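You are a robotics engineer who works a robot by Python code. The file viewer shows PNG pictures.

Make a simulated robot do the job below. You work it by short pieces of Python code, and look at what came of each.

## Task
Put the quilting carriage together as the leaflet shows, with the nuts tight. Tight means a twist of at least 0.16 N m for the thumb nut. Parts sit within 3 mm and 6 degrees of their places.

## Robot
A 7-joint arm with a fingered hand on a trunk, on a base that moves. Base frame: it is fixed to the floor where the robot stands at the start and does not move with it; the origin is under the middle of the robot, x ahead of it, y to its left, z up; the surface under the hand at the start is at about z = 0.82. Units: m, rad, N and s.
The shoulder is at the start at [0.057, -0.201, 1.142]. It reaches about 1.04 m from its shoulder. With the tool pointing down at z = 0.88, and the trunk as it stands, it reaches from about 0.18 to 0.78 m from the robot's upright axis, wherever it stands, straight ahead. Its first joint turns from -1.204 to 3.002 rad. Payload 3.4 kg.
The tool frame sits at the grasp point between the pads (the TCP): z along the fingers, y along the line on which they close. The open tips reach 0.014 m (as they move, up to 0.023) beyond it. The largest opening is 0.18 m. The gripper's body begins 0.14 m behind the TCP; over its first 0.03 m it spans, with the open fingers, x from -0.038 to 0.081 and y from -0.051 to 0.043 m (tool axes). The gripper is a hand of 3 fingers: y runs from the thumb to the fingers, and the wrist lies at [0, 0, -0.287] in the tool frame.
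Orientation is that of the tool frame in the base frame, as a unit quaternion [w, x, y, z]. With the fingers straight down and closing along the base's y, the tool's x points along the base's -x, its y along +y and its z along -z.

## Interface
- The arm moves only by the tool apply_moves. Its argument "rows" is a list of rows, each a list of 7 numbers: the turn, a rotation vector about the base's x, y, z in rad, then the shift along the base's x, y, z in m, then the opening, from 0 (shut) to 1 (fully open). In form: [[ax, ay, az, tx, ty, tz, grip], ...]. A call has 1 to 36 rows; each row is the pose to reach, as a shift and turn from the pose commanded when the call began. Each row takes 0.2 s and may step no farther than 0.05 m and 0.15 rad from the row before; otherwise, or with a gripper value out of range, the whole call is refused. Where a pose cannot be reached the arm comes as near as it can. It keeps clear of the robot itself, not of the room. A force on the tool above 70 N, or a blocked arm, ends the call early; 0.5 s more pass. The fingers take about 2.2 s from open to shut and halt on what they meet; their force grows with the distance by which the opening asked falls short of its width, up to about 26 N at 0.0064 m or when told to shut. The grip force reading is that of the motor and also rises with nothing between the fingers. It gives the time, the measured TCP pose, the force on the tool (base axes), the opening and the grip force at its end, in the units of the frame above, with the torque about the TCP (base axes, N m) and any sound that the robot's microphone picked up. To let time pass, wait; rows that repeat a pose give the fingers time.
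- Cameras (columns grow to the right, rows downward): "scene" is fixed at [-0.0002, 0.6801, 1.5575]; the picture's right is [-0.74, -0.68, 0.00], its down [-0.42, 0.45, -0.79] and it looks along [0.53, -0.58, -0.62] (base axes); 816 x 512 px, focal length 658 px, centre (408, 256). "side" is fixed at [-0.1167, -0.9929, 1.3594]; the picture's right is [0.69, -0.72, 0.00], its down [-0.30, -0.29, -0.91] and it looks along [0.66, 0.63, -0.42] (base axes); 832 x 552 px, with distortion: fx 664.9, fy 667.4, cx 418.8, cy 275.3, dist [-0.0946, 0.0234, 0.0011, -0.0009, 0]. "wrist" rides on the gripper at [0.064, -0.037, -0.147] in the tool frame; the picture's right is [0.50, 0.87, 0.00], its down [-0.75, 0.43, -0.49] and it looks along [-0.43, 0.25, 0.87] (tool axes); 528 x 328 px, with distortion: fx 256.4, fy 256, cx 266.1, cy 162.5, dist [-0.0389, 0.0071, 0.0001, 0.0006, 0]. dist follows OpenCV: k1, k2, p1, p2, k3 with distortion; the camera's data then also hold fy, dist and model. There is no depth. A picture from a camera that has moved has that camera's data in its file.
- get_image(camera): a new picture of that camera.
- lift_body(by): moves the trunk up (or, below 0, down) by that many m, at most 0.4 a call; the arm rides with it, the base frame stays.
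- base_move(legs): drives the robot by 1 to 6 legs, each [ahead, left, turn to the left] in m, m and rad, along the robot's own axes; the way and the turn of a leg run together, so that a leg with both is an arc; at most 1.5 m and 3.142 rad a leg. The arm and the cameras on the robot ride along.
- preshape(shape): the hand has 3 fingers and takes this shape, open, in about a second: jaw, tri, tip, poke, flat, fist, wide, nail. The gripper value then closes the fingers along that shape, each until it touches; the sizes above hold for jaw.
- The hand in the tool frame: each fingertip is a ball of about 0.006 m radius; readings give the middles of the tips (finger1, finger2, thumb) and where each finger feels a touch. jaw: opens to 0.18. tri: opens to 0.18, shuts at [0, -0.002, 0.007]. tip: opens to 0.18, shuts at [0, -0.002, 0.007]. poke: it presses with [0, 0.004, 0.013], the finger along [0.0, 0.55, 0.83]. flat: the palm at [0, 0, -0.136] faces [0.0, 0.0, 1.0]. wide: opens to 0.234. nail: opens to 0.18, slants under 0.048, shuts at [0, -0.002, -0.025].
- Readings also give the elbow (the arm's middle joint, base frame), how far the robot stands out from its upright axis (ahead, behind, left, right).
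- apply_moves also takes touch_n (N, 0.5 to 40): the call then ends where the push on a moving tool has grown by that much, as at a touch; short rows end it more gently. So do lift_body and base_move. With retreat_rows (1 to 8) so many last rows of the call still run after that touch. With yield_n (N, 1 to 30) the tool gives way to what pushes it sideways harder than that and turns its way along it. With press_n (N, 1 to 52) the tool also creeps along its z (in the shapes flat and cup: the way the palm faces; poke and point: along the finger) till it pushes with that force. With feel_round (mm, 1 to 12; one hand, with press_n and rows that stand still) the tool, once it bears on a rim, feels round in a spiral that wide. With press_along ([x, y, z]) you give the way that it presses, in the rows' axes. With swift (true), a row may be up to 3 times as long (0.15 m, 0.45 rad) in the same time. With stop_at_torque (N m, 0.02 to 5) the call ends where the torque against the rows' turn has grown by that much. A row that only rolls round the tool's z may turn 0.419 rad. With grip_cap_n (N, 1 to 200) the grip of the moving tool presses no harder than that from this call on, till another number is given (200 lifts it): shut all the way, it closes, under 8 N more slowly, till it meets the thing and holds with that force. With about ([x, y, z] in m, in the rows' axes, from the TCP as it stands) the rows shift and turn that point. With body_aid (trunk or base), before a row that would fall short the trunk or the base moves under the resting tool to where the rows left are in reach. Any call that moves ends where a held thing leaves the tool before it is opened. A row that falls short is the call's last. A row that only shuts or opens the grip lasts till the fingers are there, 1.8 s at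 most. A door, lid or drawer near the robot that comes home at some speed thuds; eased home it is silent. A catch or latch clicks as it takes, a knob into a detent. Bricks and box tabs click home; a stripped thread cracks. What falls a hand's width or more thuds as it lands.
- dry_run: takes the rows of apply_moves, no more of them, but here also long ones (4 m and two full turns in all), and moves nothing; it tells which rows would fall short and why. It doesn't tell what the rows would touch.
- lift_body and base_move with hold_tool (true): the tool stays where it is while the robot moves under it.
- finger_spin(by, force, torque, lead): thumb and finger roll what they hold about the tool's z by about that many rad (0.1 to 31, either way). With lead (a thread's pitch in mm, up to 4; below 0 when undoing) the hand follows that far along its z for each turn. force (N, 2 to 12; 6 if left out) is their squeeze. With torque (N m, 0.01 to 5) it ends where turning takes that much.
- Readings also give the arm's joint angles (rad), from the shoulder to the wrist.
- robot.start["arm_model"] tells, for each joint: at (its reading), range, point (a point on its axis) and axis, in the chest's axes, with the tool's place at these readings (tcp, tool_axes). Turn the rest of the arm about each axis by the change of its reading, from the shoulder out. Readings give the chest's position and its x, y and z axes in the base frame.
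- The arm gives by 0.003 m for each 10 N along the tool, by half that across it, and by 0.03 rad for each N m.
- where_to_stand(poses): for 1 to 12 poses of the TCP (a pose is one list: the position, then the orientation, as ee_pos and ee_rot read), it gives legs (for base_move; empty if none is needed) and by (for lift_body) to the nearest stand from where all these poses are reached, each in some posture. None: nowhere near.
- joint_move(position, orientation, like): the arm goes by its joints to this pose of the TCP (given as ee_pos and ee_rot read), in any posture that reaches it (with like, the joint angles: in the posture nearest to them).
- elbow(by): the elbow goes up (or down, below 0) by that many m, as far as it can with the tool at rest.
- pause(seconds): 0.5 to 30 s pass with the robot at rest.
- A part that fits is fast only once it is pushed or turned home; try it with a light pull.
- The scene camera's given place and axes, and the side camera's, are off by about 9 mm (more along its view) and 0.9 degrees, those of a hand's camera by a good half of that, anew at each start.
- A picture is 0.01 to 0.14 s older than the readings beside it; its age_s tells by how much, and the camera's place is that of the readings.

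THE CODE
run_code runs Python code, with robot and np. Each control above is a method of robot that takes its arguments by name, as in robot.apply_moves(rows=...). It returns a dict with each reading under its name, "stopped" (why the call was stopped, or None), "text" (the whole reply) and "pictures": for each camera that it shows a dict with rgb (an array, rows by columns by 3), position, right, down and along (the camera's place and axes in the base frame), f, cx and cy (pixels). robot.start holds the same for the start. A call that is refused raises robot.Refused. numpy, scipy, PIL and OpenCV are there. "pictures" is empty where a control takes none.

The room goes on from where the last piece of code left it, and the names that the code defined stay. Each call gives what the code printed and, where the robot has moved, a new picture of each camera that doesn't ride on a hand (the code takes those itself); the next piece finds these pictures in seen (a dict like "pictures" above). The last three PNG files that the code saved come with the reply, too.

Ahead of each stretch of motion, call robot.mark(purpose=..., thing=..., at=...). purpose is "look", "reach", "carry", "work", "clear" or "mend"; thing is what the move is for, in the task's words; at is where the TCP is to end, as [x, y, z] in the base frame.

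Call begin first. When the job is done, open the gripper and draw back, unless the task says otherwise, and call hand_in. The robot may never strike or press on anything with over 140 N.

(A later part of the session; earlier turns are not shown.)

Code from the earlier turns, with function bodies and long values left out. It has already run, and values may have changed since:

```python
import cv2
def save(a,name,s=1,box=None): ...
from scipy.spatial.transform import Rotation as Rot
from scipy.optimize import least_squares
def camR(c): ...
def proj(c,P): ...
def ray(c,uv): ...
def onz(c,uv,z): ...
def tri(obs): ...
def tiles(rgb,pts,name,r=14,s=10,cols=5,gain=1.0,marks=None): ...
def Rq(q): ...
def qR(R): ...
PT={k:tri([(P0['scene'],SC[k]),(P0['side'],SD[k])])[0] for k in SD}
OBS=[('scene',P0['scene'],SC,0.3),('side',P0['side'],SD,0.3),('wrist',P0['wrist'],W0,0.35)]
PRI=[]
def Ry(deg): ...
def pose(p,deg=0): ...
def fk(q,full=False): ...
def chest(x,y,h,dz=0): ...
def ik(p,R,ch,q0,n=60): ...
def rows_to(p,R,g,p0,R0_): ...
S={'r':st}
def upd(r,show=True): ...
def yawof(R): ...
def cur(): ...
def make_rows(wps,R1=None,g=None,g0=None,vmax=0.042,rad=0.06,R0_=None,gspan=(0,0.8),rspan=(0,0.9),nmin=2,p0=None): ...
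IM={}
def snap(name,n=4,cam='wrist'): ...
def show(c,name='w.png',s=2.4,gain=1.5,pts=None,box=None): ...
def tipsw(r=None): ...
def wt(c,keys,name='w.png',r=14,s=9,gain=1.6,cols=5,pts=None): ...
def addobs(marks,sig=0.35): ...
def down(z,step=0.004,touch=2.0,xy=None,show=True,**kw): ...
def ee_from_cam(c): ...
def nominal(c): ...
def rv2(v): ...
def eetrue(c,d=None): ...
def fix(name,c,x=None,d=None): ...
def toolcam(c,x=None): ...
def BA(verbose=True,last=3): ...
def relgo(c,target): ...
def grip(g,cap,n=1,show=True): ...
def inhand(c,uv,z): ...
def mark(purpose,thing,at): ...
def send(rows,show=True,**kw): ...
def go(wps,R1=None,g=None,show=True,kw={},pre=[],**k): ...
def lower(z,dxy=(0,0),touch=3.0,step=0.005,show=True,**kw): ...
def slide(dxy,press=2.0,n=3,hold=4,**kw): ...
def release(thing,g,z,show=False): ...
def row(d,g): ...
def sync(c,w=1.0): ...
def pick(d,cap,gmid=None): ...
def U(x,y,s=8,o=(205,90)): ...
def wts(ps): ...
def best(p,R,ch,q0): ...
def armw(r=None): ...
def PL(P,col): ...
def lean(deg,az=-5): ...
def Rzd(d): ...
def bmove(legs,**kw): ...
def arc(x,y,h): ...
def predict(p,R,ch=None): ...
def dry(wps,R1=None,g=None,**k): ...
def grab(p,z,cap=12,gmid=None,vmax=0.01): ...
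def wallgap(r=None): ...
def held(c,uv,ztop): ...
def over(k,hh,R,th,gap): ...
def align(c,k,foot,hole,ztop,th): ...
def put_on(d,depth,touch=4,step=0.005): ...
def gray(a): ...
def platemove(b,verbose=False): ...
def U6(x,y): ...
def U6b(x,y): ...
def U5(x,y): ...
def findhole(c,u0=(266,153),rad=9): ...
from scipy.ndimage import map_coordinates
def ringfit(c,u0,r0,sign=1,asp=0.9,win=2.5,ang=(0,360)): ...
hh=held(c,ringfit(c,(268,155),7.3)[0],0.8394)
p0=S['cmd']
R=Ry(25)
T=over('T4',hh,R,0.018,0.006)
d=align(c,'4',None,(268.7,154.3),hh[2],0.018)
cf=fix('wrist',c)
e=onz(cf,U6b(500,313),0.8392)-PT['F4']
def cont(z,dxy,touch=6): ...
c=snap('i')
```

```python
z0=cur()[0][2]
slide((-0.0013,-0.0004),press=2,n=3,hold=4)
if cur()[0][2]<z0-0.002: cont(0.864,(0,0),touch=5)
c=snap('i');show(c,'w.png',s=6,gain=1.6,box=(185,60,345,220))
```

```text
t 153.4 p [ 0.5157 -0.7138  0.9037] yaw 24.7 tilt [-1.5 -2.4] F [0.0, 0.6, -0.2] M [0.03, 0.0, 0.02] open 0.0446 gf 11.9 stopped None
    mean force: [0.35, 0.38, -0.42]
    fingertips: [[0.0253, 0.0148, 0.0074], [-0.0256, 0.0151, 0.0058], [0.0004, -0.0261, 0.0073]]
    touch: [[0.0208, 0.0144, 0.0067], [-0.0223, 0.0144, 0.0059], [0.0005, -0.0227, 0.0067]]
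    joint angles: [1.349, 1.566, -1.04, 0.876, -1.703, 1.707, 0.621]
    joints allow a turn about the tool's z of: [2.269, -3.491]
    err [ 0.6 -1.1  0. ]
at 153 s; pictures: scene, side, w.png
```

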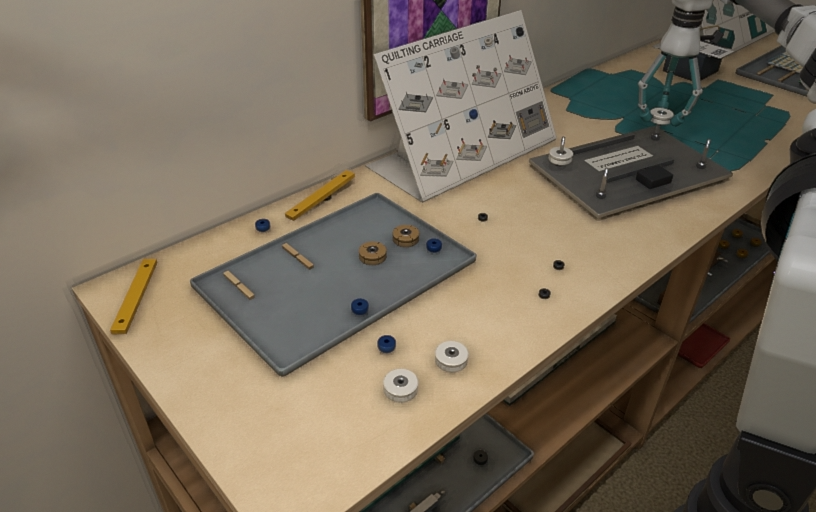

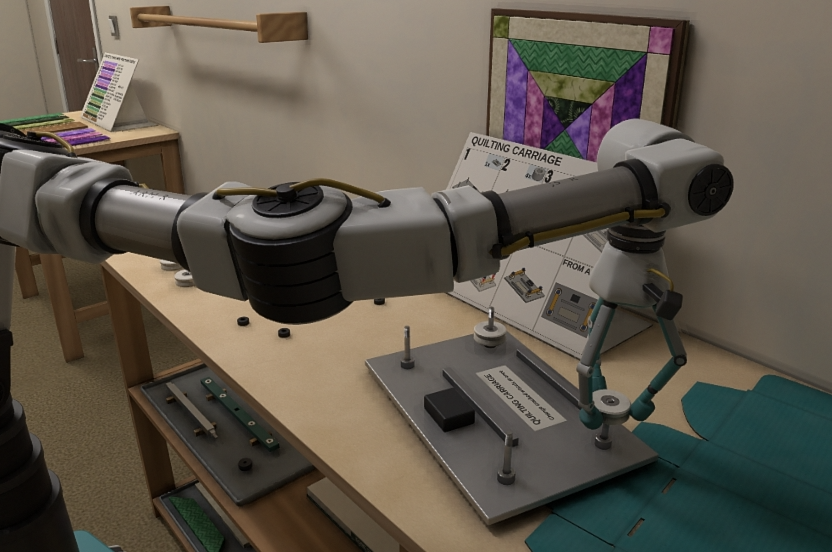

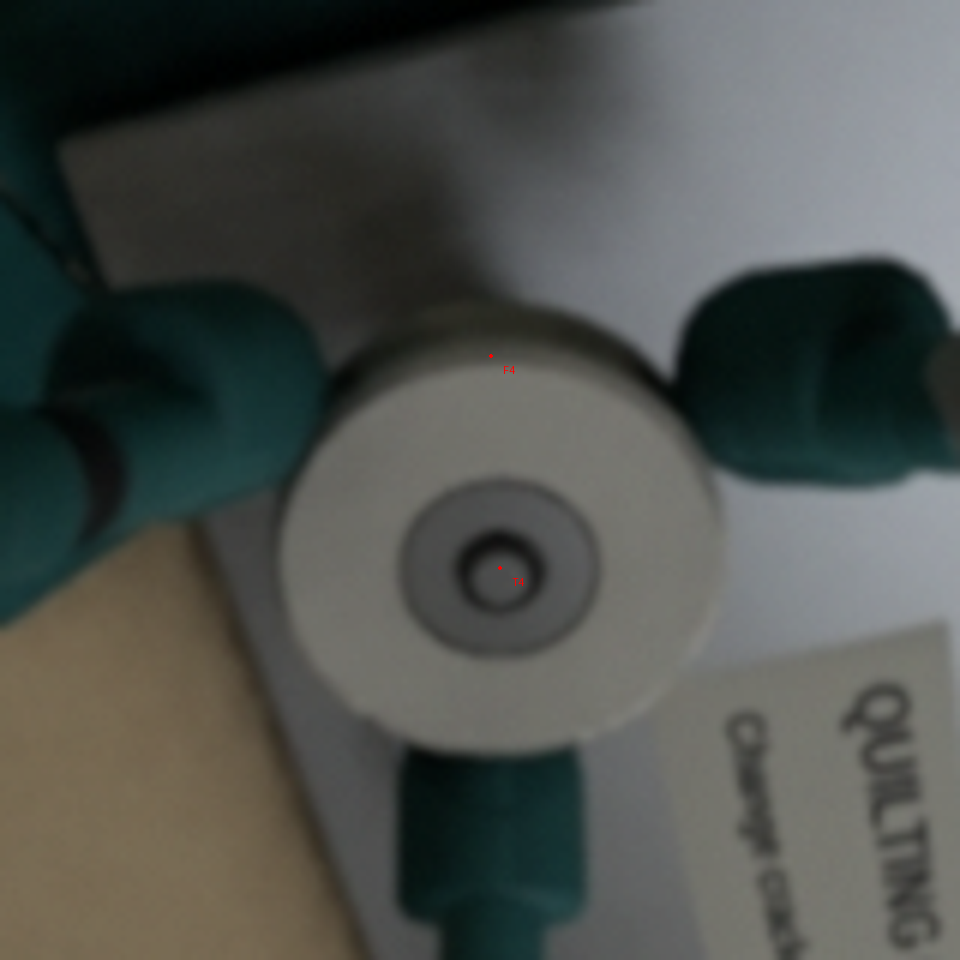

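```python
cont(0.864,(0.0002,0.0002),touch=5)
c=snap('i');show(c,'w.png',s=6,gain=1.6,box=(185,60,345,220))
```

```text
t 156.4 p [ 0.5152 -0.7136  0.8692] yaw 24.7 tilt [-1.5 -2.4] F [0.0, 0.2, 2.9] M [0.04, 0.02, 0.03] open 0.0452 gf 12.1 stopped stopped in row 11: the force on the tool changed by as much as was asked; the commanded pose now lies on the row's line, as far along as the tool got
    fingertips: [[0.024, 0.0141, 0.0073], [-0.0256, 0.0151, 0.0058], [0.0004, -0.0261, 0.0073]]
    touch: [[0.021, 0.0147, 0.0075], [-0.0221, 0.0136, 0.0058], [-0.0001, -0.0236, 0.0065]]
    joint angles: [1.267, 1.573, -1.091, 0.876, -1.616, 1.607, 0.625]
    joints allow a turn about the tool's z of: [2.269, -3.491]
    stopped in row 11: the force on the tool changed by as much as was asked; the commanded pose now lies on the row's line, as far along as the tool got
    err [-0.1 -1.1  0. ]
at 156 s; pictures: scene, side, w.png
```

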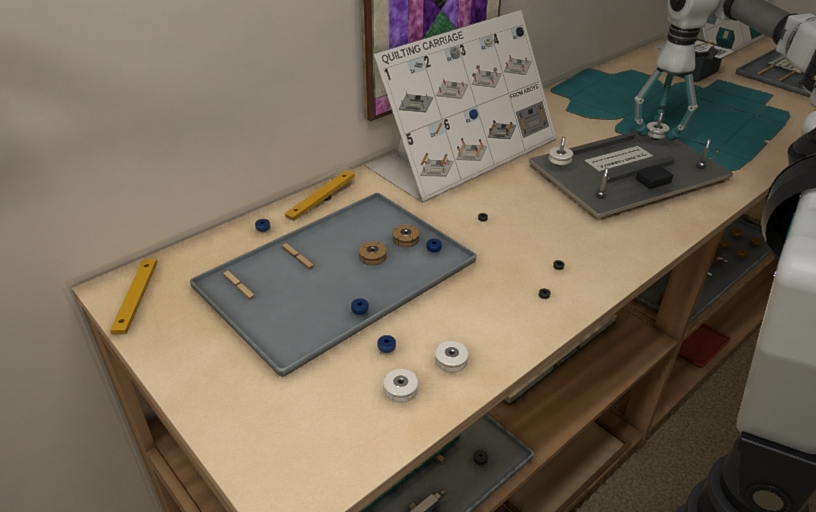

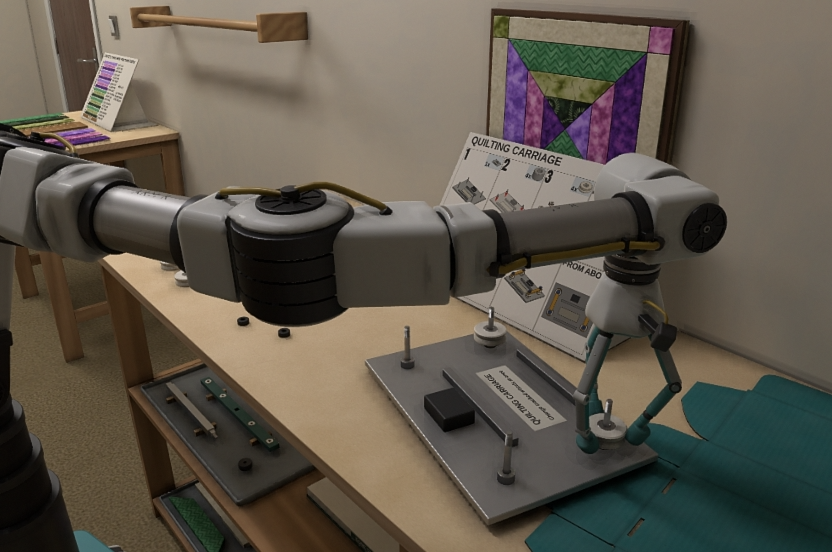

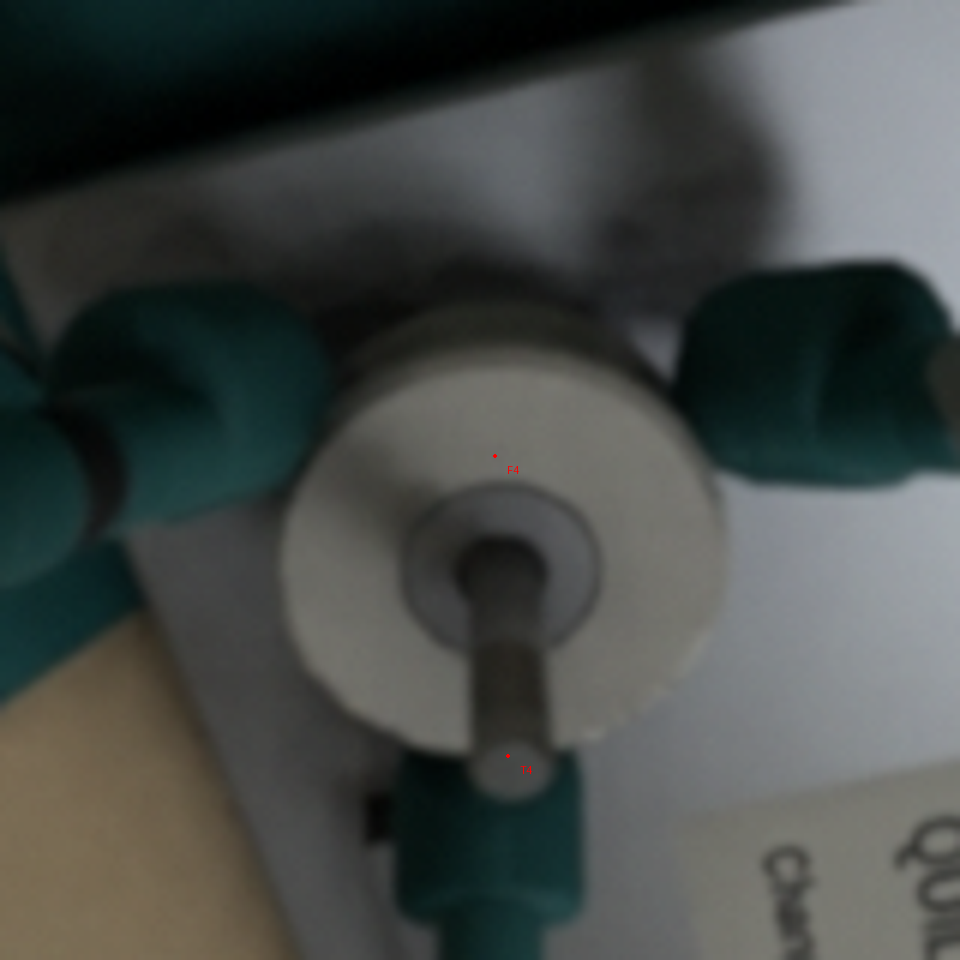

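```python
OBS.append(('wrist',c,{'T4':U6b(511,767)},0.3))
release('white wheel',0.36,0.935)
c=snap('rT4b',n=4);sync(c,0.7);u=ringfit(c,proj(fix('wrist',c),PT['T4'])[0],4.5,sign=1,asp=0.95,win=2,ang=(-20,200));print(u,proj(fix('wrist',c),PT['T4']))
p=PT['W2'];mark('reach','white wheel',[p[0],p[1],0.837])
wp=[[0.51,-0.62,0.962],[0.47,-0.1,0.95],[p[0]+0.002,p[1]-0.02,0.92],[p[0],p[1],0.866]]
dry(wp,Ry(35),0.36,rad=0.07,vmax=0.046)
go(wp,Ry(35),0.36,rad=0.07,vmax=0.046)
c=snap('hW2',n=4);show(c,'w.png',s=5,gain=1.3,box=(150,50,390,230));u=ringfit(c,proj(fix('wrist',c),PT['W2'])[0],6.3);print(u)
show(IM['rT4b'],'r.png',s=6,gain=2,box=(185,60,345,220))
```

```text
(array([268.42535078, 136.39384309]), np.float64(5.35), 0.1, 48) [[268.6571069  135.74576154]]
25 every row is in reach
t 164.1 p [0.4369 0.2209 0.8671] yaw 34.7 tilt [ 1.8 -5.7] F [0.4, 0.3, -0.1] M [-0.03, 0.01, -0.01] open 0.0652 gf 0.0 stopped None
    fingertips: [[0.0342, 0.019, 0.007], [-0.0325, 0.0199, 0.0068], [-0.0001, -0.038, 0.0068]]
    joint angles: [1.642, 0.117, -1.491, 1.518, -1.625, 1.649, 2.543]
    joints allow a turn about the tool's z of: [0.524, -5.411]
    err [-0.7  0.7  1.1]
(array([264.38940838, 134.40776656]), np.float64(6.7), 0.09, 48)
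at 164 s; pictures: scene, side, w.png, r.png
```

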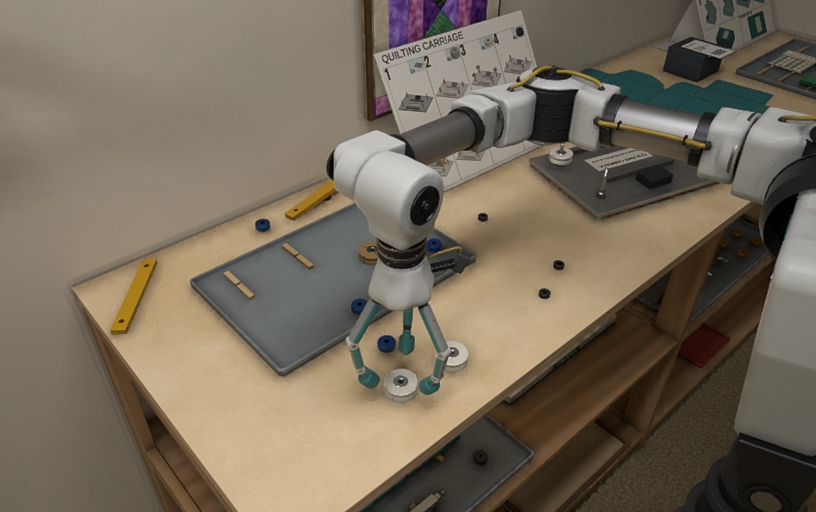

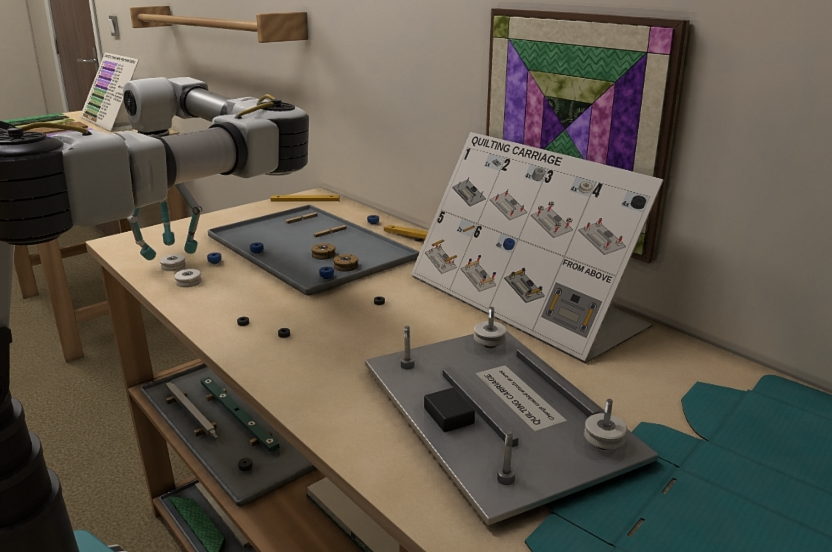

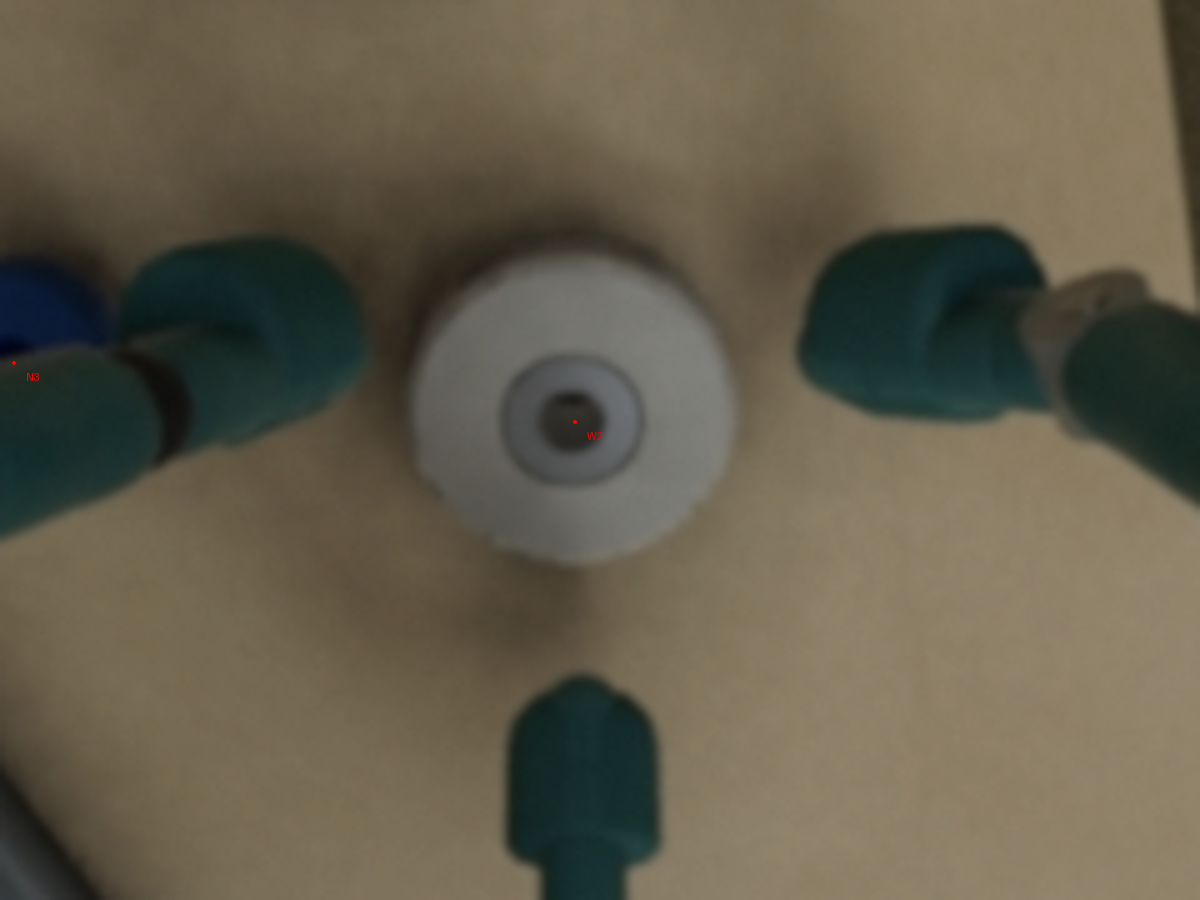

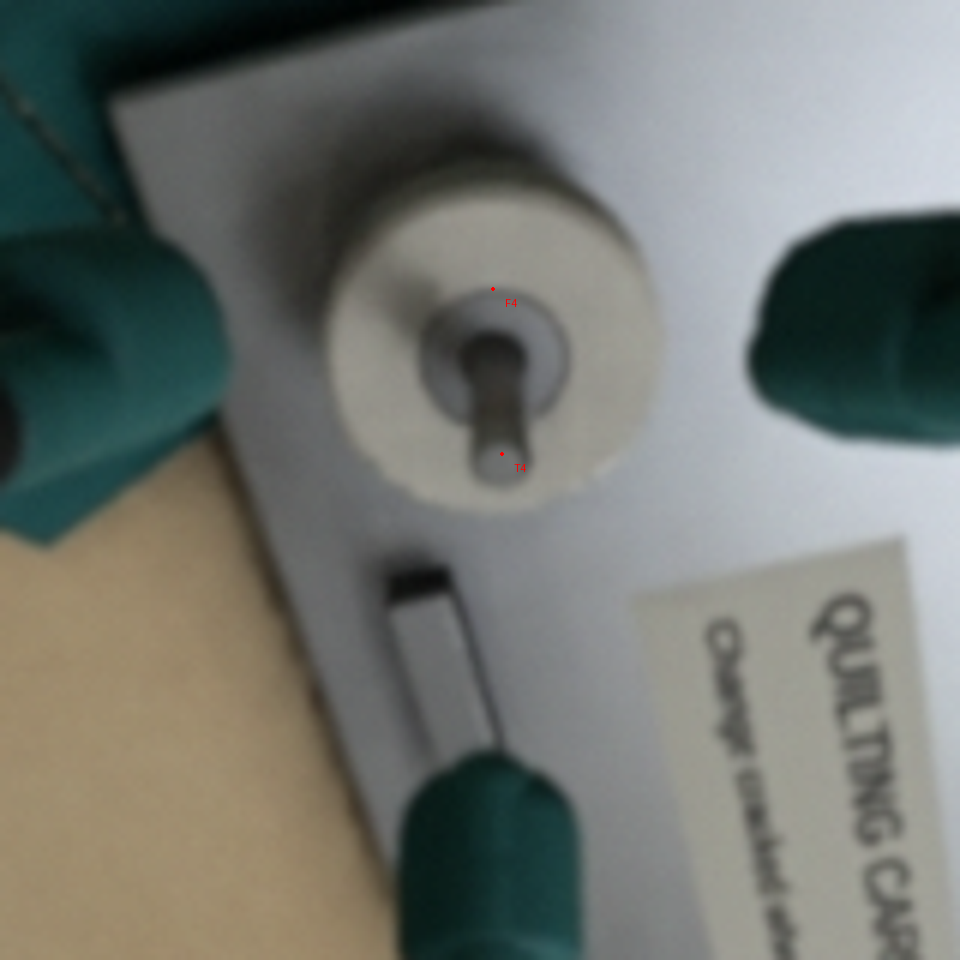

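```python
OBS.append(('wrist',IM['rT4b'],{'T4':(268.43,136.7)},0.3));OBS.append(('wrist',c,{'W2':tuple(u[0])},0.3))
PRI[:]=[q for q in PRI if q[0]!='T3'];PRI.append(('T3',2,0.9045,0.001))
BA();sync(c,0.7)
for k in ['T1','T2','T3','T4']: print(k,PT[k].round(4))
grab(PT['W2'],0.8375,cap=12)
c=snap('gW2',n=5);u=ringfit(c,(267,155),7.3);print(u)
hh=held(c,u[0],0.8394);sync(c,0.5);p0=S['cmd'];T=over('T3',hh,S['Rc'],0.018,0.006)
if S['r']['opening']>0.04 and u[2]<0.3:
    mark('carry','white wheel',T-[0,0,0.059])
    go([p0+[0,0,0.08],[0.44,-0.2,0.965],[T[0],T[1],0.968],T],rad=0.05,vmax=0.045)
    c=snap('hT3',n=6);u=ringfit(c,u[0],7.3);print(u)
show(c,'w.png',s=6,gain=1.6,box=(185,60,345,220))
```

```text
wrist [ 10.7 -11.2  -1.   -1.6  -2.7  -2.5] [1.1 0.9 0.7 0.5 0.5 0.6]
wrist 1 rms 0.08 T4 [-0.1 -0.1] [ 0.1 -0.   0.  -0.  -0.5 -0.3]
wrist 1 rms 0.07 T4 [ 0.1 -0.1] [-0.   0.   0.  -0.3 -0.1 -0.1]
wrist 1 rms 0.03 W2 [ 0. -0.] [ 0.   0.   0.  -0.1  0.  -0. ]
T1 [ 0.6122 -0.4592  0.9042]
T2 [ 0.4808 -0.4089  0.904 ]
T3 [ 0.3842 -0.6607  0.9042]
T4 [ 0.5157 -0.7109  0.9044]
t 167.1 p [0.437  0.2215 0.8365] yaw 34.7 tilt [ 3.1 -3.2] F [0.5, 0.5, 0.6] M [0.02, -0.02, -0.01] open 0.0464 gf 12.3 stopped None
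    fingertips: [[0.024, 0.0151, 0.0065], [-0.0239, 0.0152, 0.0073], [-0.0003, -0.0287, 0.0059]]
    touch: [[0.0216, 0.0128, 0.0068], [-0.0209, 0.0131, 0.0071], [0.0009, -0.0249, 0.0058]]
    joint angles: [1.602, 0.12, -1.52, 1.518, -1.663, 1.609, 2.538]
    joints allow a turn about the tool's z of: [0.524, -5.411]
    err [-0.6  1.3 -1. ]
(array([266.27352756, 152.44025254]), np.float64(7.9), 0.11, 48)
in hand [ 1.  -0.2 -3.1]
t 172.6 p [ 0.3859 -0.6606  0.9248] yaw 34.7 tilt [ 1.2 -3.8] F [-0.6, -0.1, -0.4] M [-0.02, 0.0, 0.01] open 0.0464 gf 12.3 stopped None
    fingertips: [[0.024, 0.014, 0.0074], [-0.0244, 0.0142, 0.0062], [-0.0003, -0.0287, 0.0059]]
    touch: [[0.0209, 0.0117, 0.0069], [-0.0212, 0.0126, 0.0075], [-0.0005, -0.0254, 0.0056]]
    joint angles: [1.511, 1.967, -1.3, 1.442, -1.524, 1.679, 0.632]
    joints allow a turn about the tool's z of: [2.269, -3.491]
    err [ 1.  -0.7 -0.3]
(array([265.6563236 , 152.35781876]), np.float64(7.26), 0.09, 48)
at 173 s; pictures: scene, side, w.png
```

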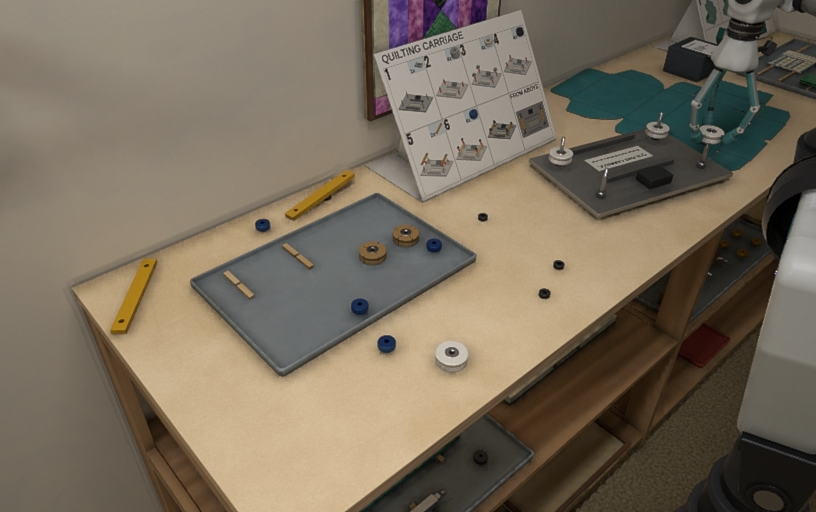

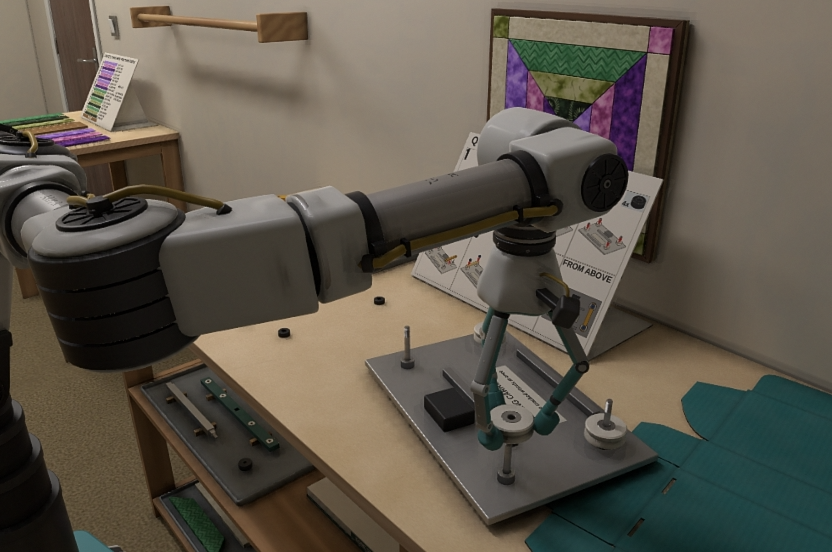

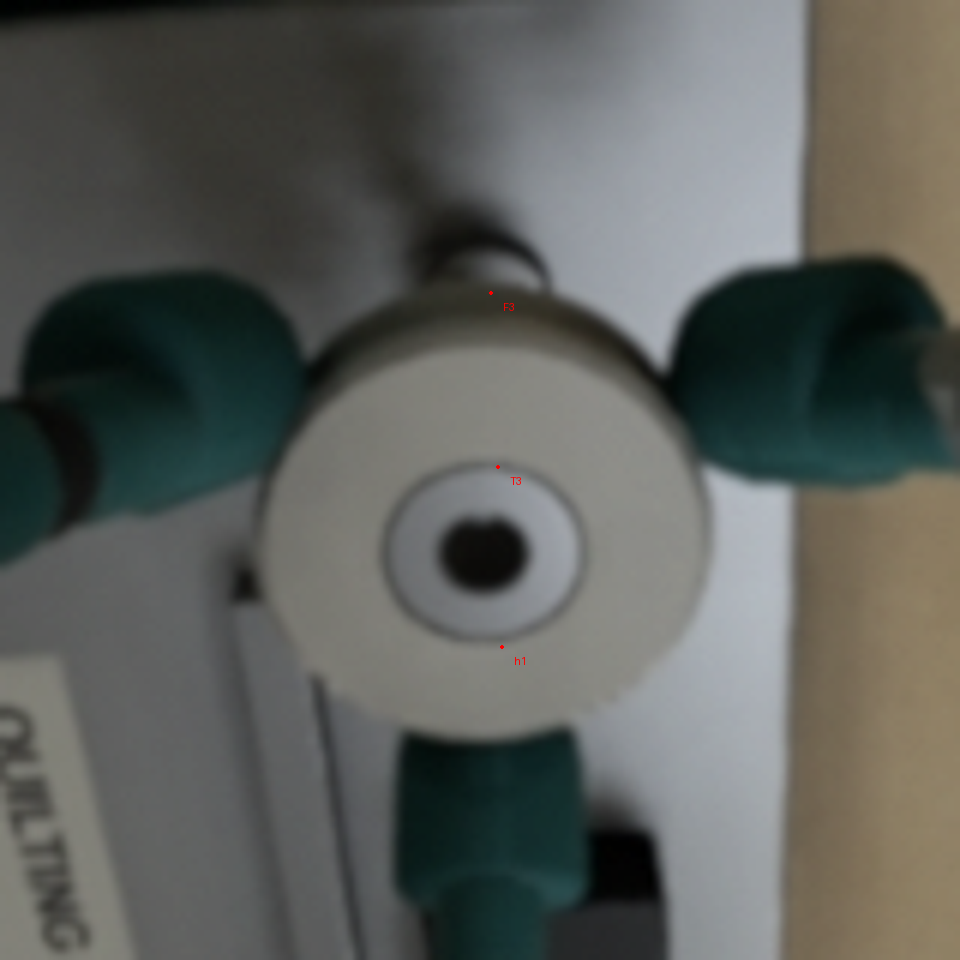

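```python
def aim(c,k,foot,hole,ztop,th,e=None):
    d=align(c,k,foot,hole,ztop,th);d[:2]+=0.3*(eetrue(c)[0]-S['cmd'])[:2]
    if e is not None: d[:2]+=0.5*(onz(fix('wrist',c),e[0],e[1])-PT['T'+k])[:2]
    print('apply',(d*1000).round(1));return d
d=aim(c,'3',None,u[0]-[0,0.1],hh[2],0.018,(U6b(488,292),0.8392))
put_on(d,0.053,touch=5)
c=snap('i');show(c,'w.png',s=6,gain=1.6,box=(185,60,345,220))
```

```text
inhand [ 0.9 -0.6 -3.1] ee-cmd [ 1.2 -0.8 -1. ] needed [-1.5  1.1 -5. ]
apply [-0.9  0.6 -5. ]
t 177.1 p [ 0.3843 -0.6587  0.8678] yaw 34.7 tilt [ 3.1 -3.2] F [0.1, -0.9, 2.6] M [0.0, 0.03, -0.03] open 0.0473 gf 11.7 stopped stopped in row 19: the force on the tool changed by as much as was asked; the commanded pose now lies on the row's line, as far along as the tool got
    fingertips: [[0.0239, 0.0129, 0.0055], [-0.0225, 0.0132, 0.007], [-0.0001, -0.029, 0.0069]]
    touch: [[0.0218, 0.0114, 0.0055], [-0.0192, 0.0124, 0.0068], [0.0, -0.0265, 0.0072]]
    joint angles: [1.52, 1.976, -1.459, 1.464, -1.508, 1.525, 0.635]
    joints allow a turn about the tool's z of: [2.269, -3.491]
    stopped in row 19: the force on the tool changed by as much as was asked; the commanded pose now lies on the row's line, as far along as the tool got
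    err [0.3 0.6 0. ]
   went past the tip by 52.0 of 53.0
at 177 s; pictures: scene, side, w.png
```

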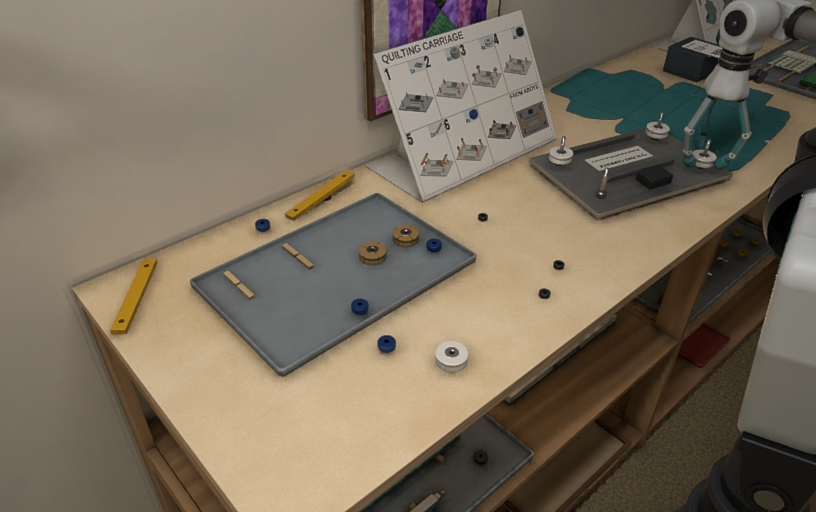

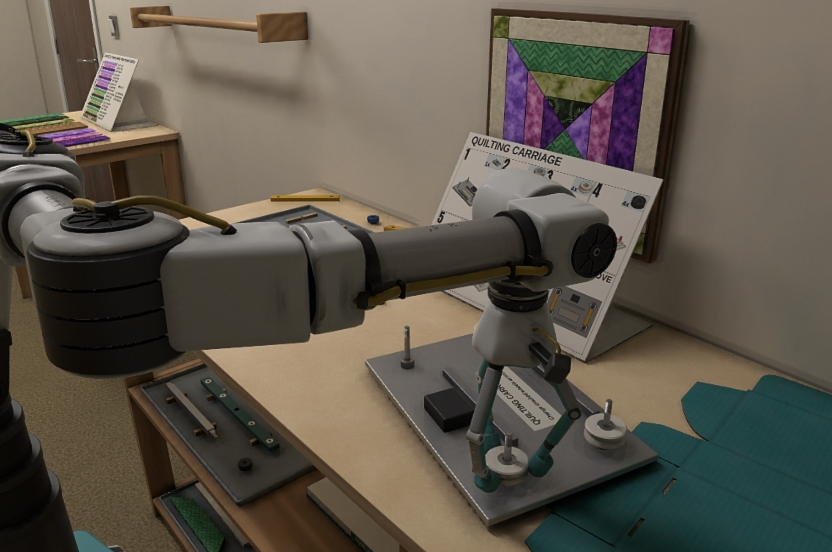

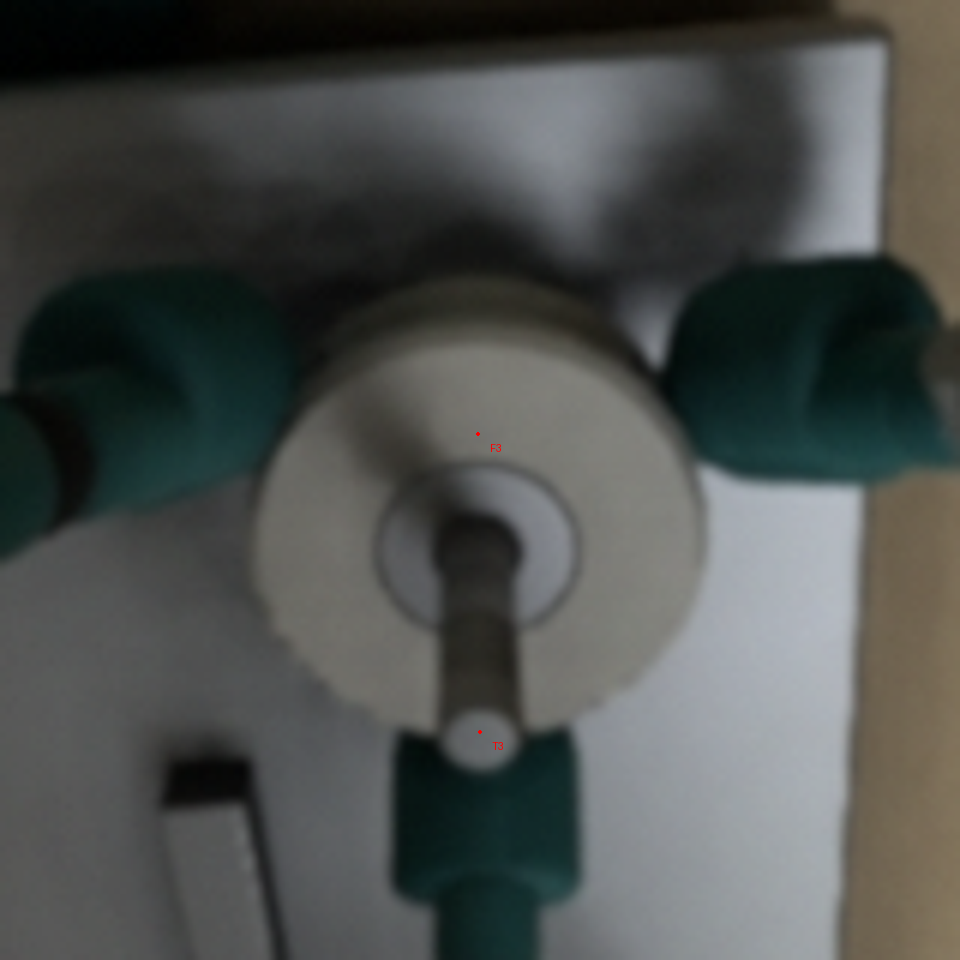

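```python
OBS.append(('wrist',c,{'T3':U6b(481,740)},0.3))
def tipobs(k,name):
    c=snap(name,n=4);pr=proj(fix('wrist',c),PT[k])[0];u=ringfit(c,pr,5.0,sign=1,asp=0.95,win=2,ang=(-20,200));print(k,u,(u[0]-pr).round(1))
    if u[2]<0.25 and np.abs(u[0]-pr).max()<2.5 and 4.5<u[1]<6: OBS.append(('wrist',c,{k:tuple(u[0])},0.35))
    sync(c,0.7);return c
release('white wheel',0.36,0.935);tipobs('T3','rT3b')
p=PT['W1'];mark('reach','white wheel',[p[0],p[1],0.837])
wp=[[0.39,-0.58,0.962],[0.42,-0.15,0.95],[p[0],p[1]-0.02,0.92],[p[0],p[1],0.866]]
go(wp,Ry(35),0.36,rad=0.07,vmax=0.046)
c=snap('hW1',n=4);show(c,'w.png',s=5,gain=1.3,box=(150,50,390,230));u=ringfit(c,proj(fix('wrist',c),PT['W1'])[0],6.3);print(u)
```

```text
T3 (array([263.17063215, 133.71317608]), np.float64(5.67), 0.07, 44) [-0.7 -0.1]
t 184.1 p [0.4235 0.1257 0.8671] yaw 34.7 tilt [ 1.2 -3.8] F [-0.3, 0.0, 0.3] M [-0.02, 0.01, -0.01] open 0.0637 gf 0.0 stopped None
    fingertips: [[0.0344, 0.0199, 0.0073], [-0.0321, 0.0196, 0.0069], [0.0, -0.0386, 0.0083]]
    joint angles: [1.632, 0.356, -1.48, 1.803, -1.611, 1.656, 2.587]
    joints allow a turn about the tool's z of: [0.349, -5.585]
    err [ 2.6 -0.7  1.1]
(array([268.60086322, 134.33078128]), np.float64(6.62), 0.09, 48)
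at 184 s; pictures: scene, side, w.png
```

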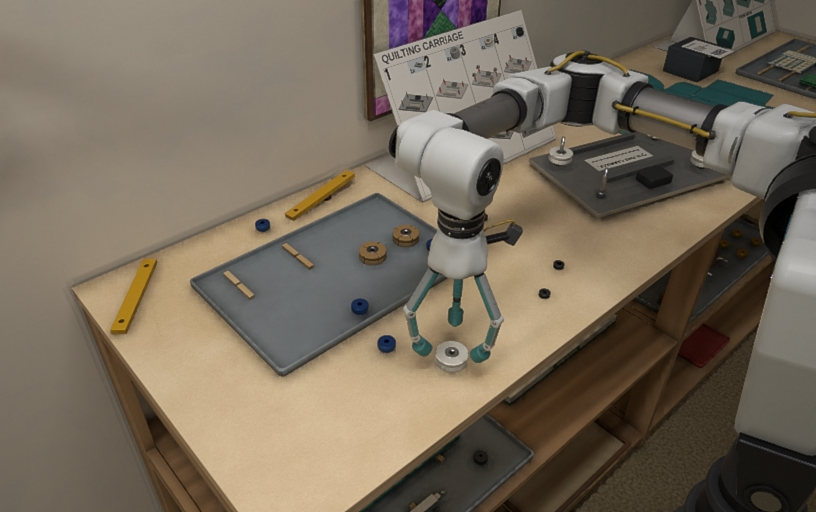

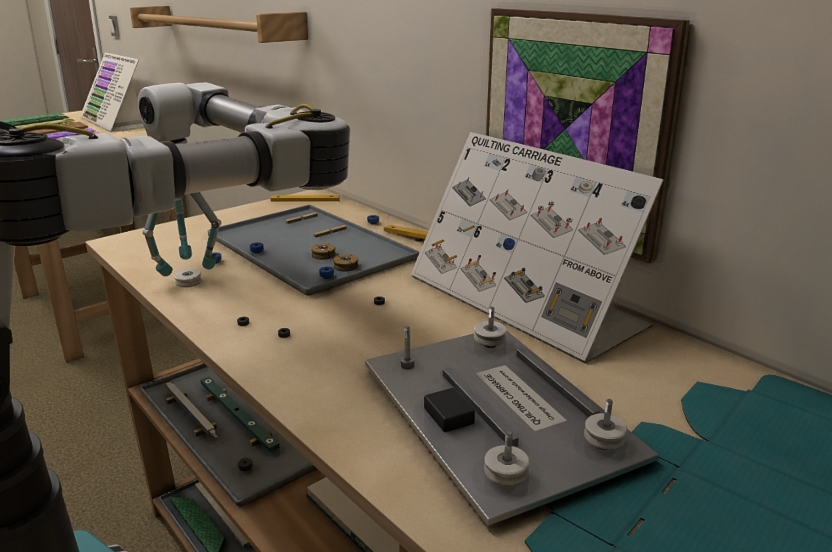

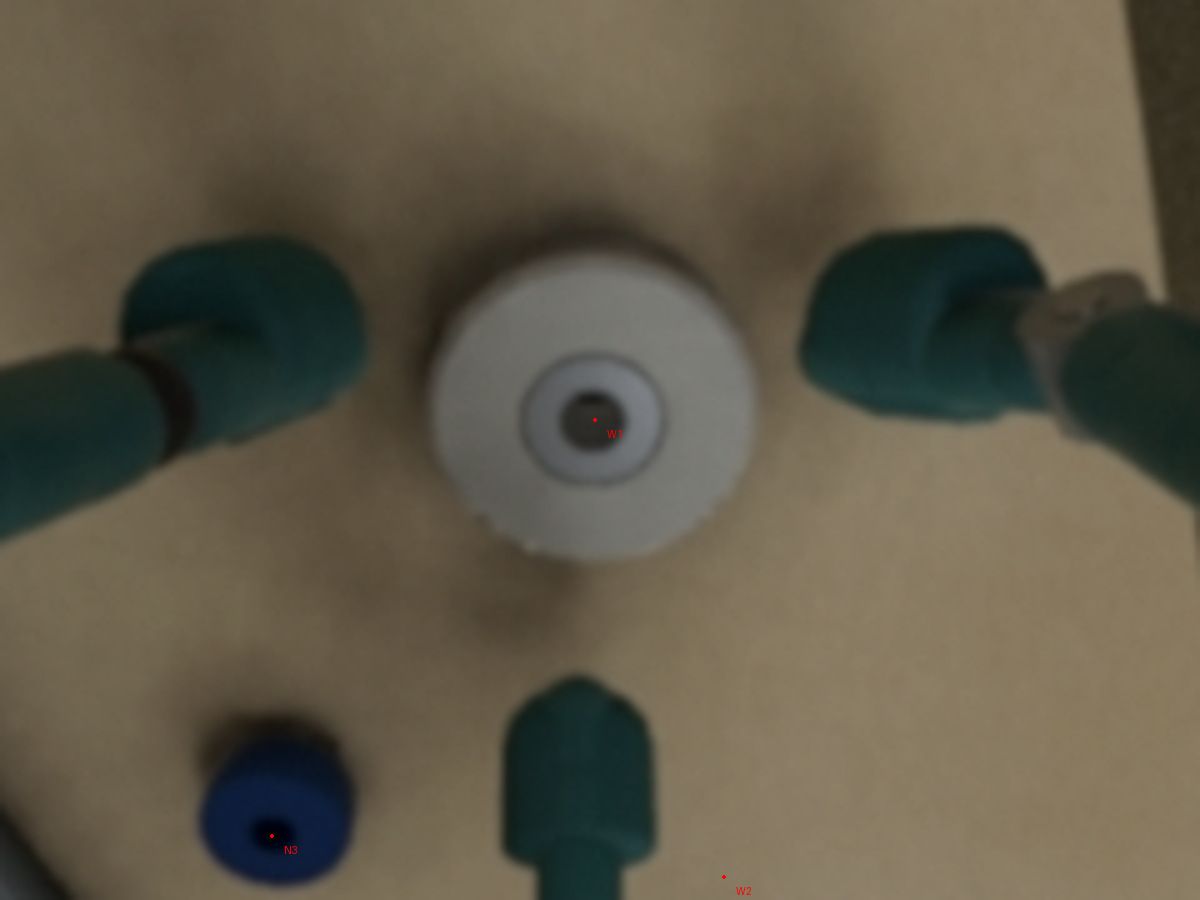

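```python
OBS.append(('wrist',c,{'W1':tuple(u[0]),'N3':U5(272,833)},0.3));BA();sync(c,0.7)
grab(PT['W1'],0.8375,cap=12)
c=snap('gW1',n=5);u=ringfit(c,(267,155),7.3);print(u)
hh=held(c,u[0],0.8394);sync(c,0.5);p0=S['cmd'];T=over('T2',hh,S['Rc'],0.018,0.006)
if S['r']['opening']>0.04 and u[2]<0.3:
    mark('carry','white wheel',T-[0,0,0.059])
    go([p0+[0,0,0.08],[0.46,-0.2,0.96],[T[0],T[1],0.966],T],rad=0.05,vmax=0.045)
    c=snap('hT2',n=6);u=ringfit(c,u[0],7.3);print(u)
show(c,'w.png',s=6,gain=1.6,box=(185,60,345,220))
```

```text
wrist [ 10.9 -11.1  -0.8  -1.5  -2.7  -2.4] [1.1 0.9 0.7 0.4 0.5 0.6]
wrist 1 rms 0.08 T3 [-0.  -0.1] [ 0.1 -0.  -0.  -0.  -0.5 -0.3]
wrist 1 rms 0.11 T3 [0.1 0.1] [ 0.   0.   0.  -0.2  0.3  0.1]
wrist 2 rms 0.11 N3 [-0.   0.2] [ 0.1 -0.1  0.1 -0.   0.1  0.2]
t 186.7 p [0.4211 0.1278 0.8398] yaw 34.7 tilt [ 1.2 -3.8] F [-0.4, -0.1, 0.0] M [-0.02, -0.02, -0.03] open 0.0445 gf 12.1 stopped None
    fingertips: [[0.0253, 0.0157, 0.0072], [-0.0259, 0.014, 0.0073], [0.0002, -0.027, 0.0068]]
    touch: [[0.0218, 0.0129, 0.0071], [-0.0221, 0.0144, 0.0066], [0.0005, -0.0223, 0.0072]]
    joint angles: [1.592, 0.353, -1.51, 1.805, -1.658, 1.623, 2.592]
    joints allow a turn about the tool's z of: [0.349, -5.585]
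    err [0.  1.  2.3]
(array([268.94608581, 154.23646203]), np.float64(7.66), 0.1, 48)
in hand [-0.4  2.8 -0.5]
t 190.9 p [ 0.4817 -0.412   0.9263] yaw 34.7 tilt [ 1.2 -3.8] F [-0.3, 0.2, -0.6] M [-0.06, 0.03, -0.02] open 0.044 gf 11.7 stopped None
    fingertips: [[0.0253, 0.0157, 0.0072], [-0.0257, 0.0155, 0.0066], [0.0003, -0.0258, 0.0073]]
    touch: [[0.0212, 0.0138, 0.0068], [-0.023, 0.0148, 0.0065], [0.0, -0.021, 0.0066]]
    joint angles: [1.545, 1.625, -1.255, 1.819, -1.529, 1.738, 1.342]
    joints allow a turn about the tool's z of: [1.571, -4.189]
    err [-0.4 -0.7 -1.2]
(array([269.96799142, 155.08333215]), np.float64(7.15), 0.1, 48)
at 191 s; pictures: scene, side, w.png
```

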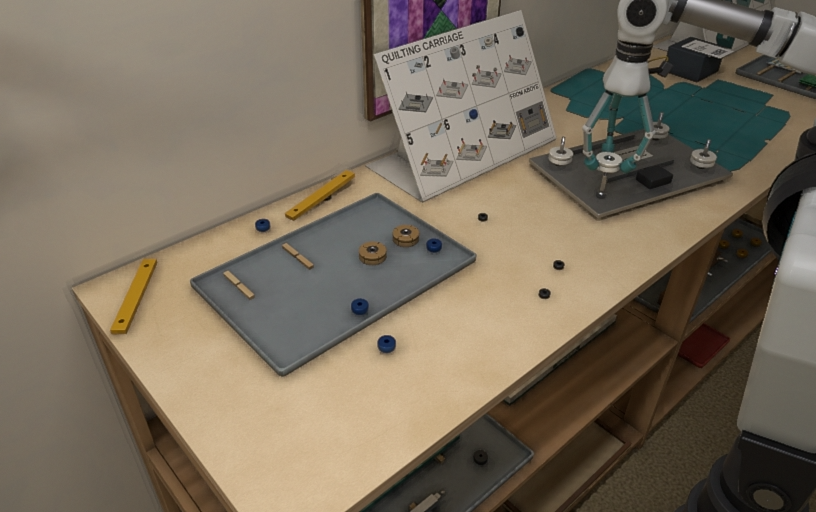

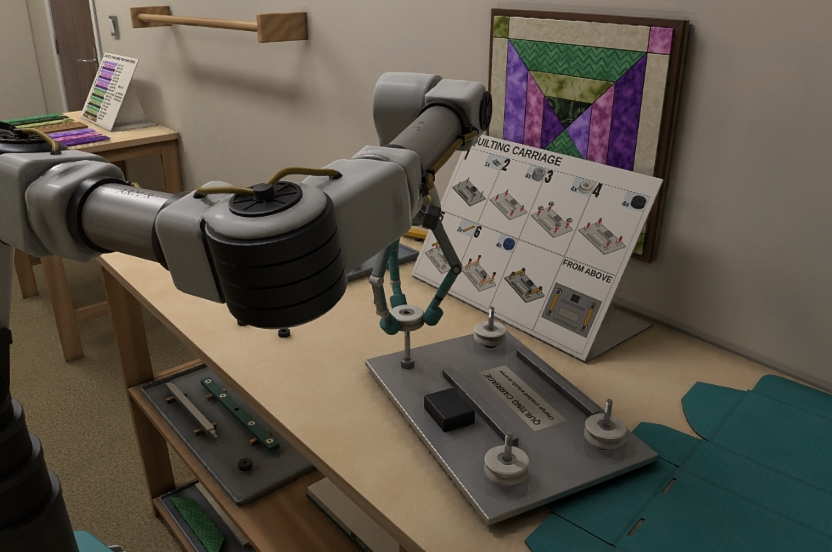

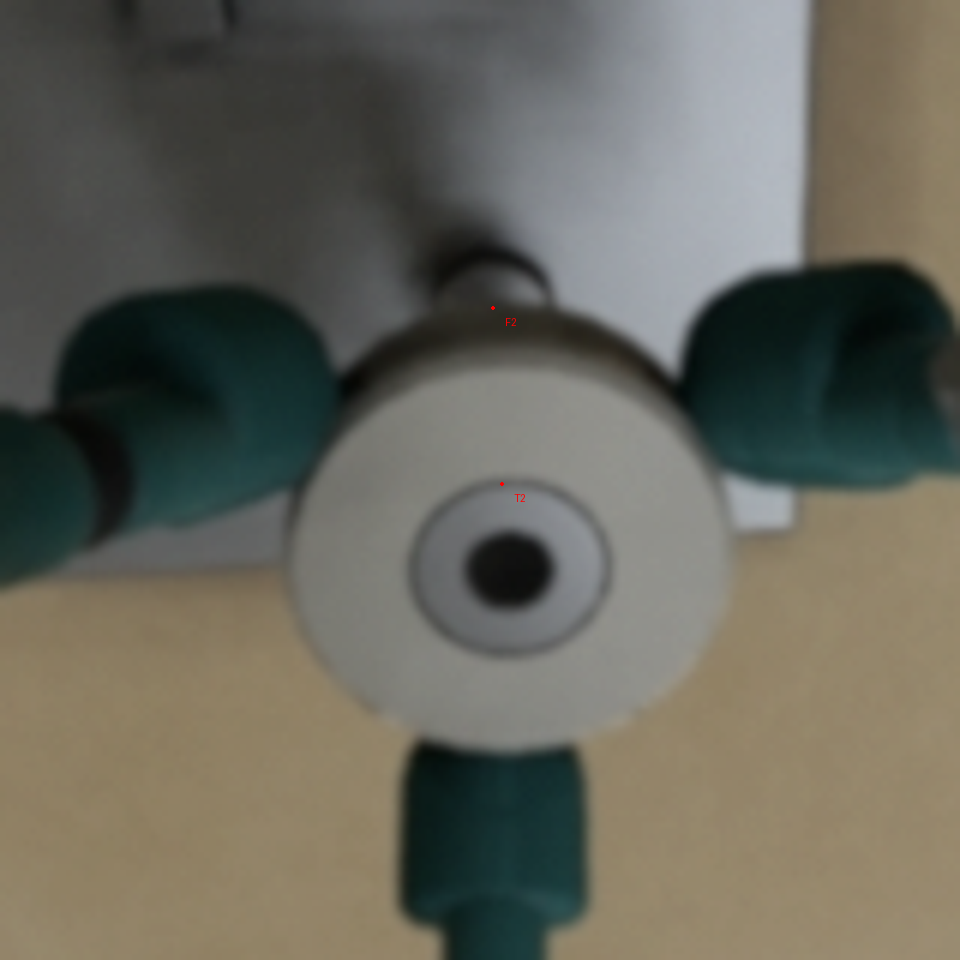

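```python
d=aim(c,'2',None,u[0],hh[2]-0.0005,0.018,(U6b(489,306),0.8392))
put_on(d,0.053,touch=5)
c=snap('i');show(c,'w.png',s=6,gain=1.6,box=(185,60,345,220))
```

```text
inhand [-0.4  3.5 -1. ] ee-cmd [-0.2 -0.7 -1.8] needed [ 0.6  0.1 -4.7]
apply [ 0.8 -0.6 -4.7]
t 195.4 p [ 0.482  -0.4126  0.8678] yaw 34.7 tilt [ 1.2 -3.8] F [0.7, -0.4, 0.3] M [-0.01, 0.0, 0.0] open 0.0444 gf 11.6 stopped stopped in row 19: the force on the tool changed by as much as was asked; the commanded pose now lies on the row's line, as far along as the tool got
    fingertips: [[0.0239, 0.0154, 0.0068], [-0.0257, 0.0155, 0.0066], [0.0003, -0.0258, 0.0073]]
    touch: [[0.0207, 0.014, 0.0069], [-0.0228, 0.0137, 0.0069], [0.0006, -0.0219, 0.0073]]
    joint angles: [1.461, 1.644, -1.316, 1.838, -1.557, 1.59, 1.34]
    joints allow a turn about the tool's z of: [1.571, -4.189]
    stopped in row 19: the force on the tool changed by as much as was asked; the commanded pose now lies on the row's line, as far along as the tool got
    err [-0.9 -0.6  0. ]
   went past the tip by 53.8 of 53.0
at 195 s; pictures: scene, side, w.png
```

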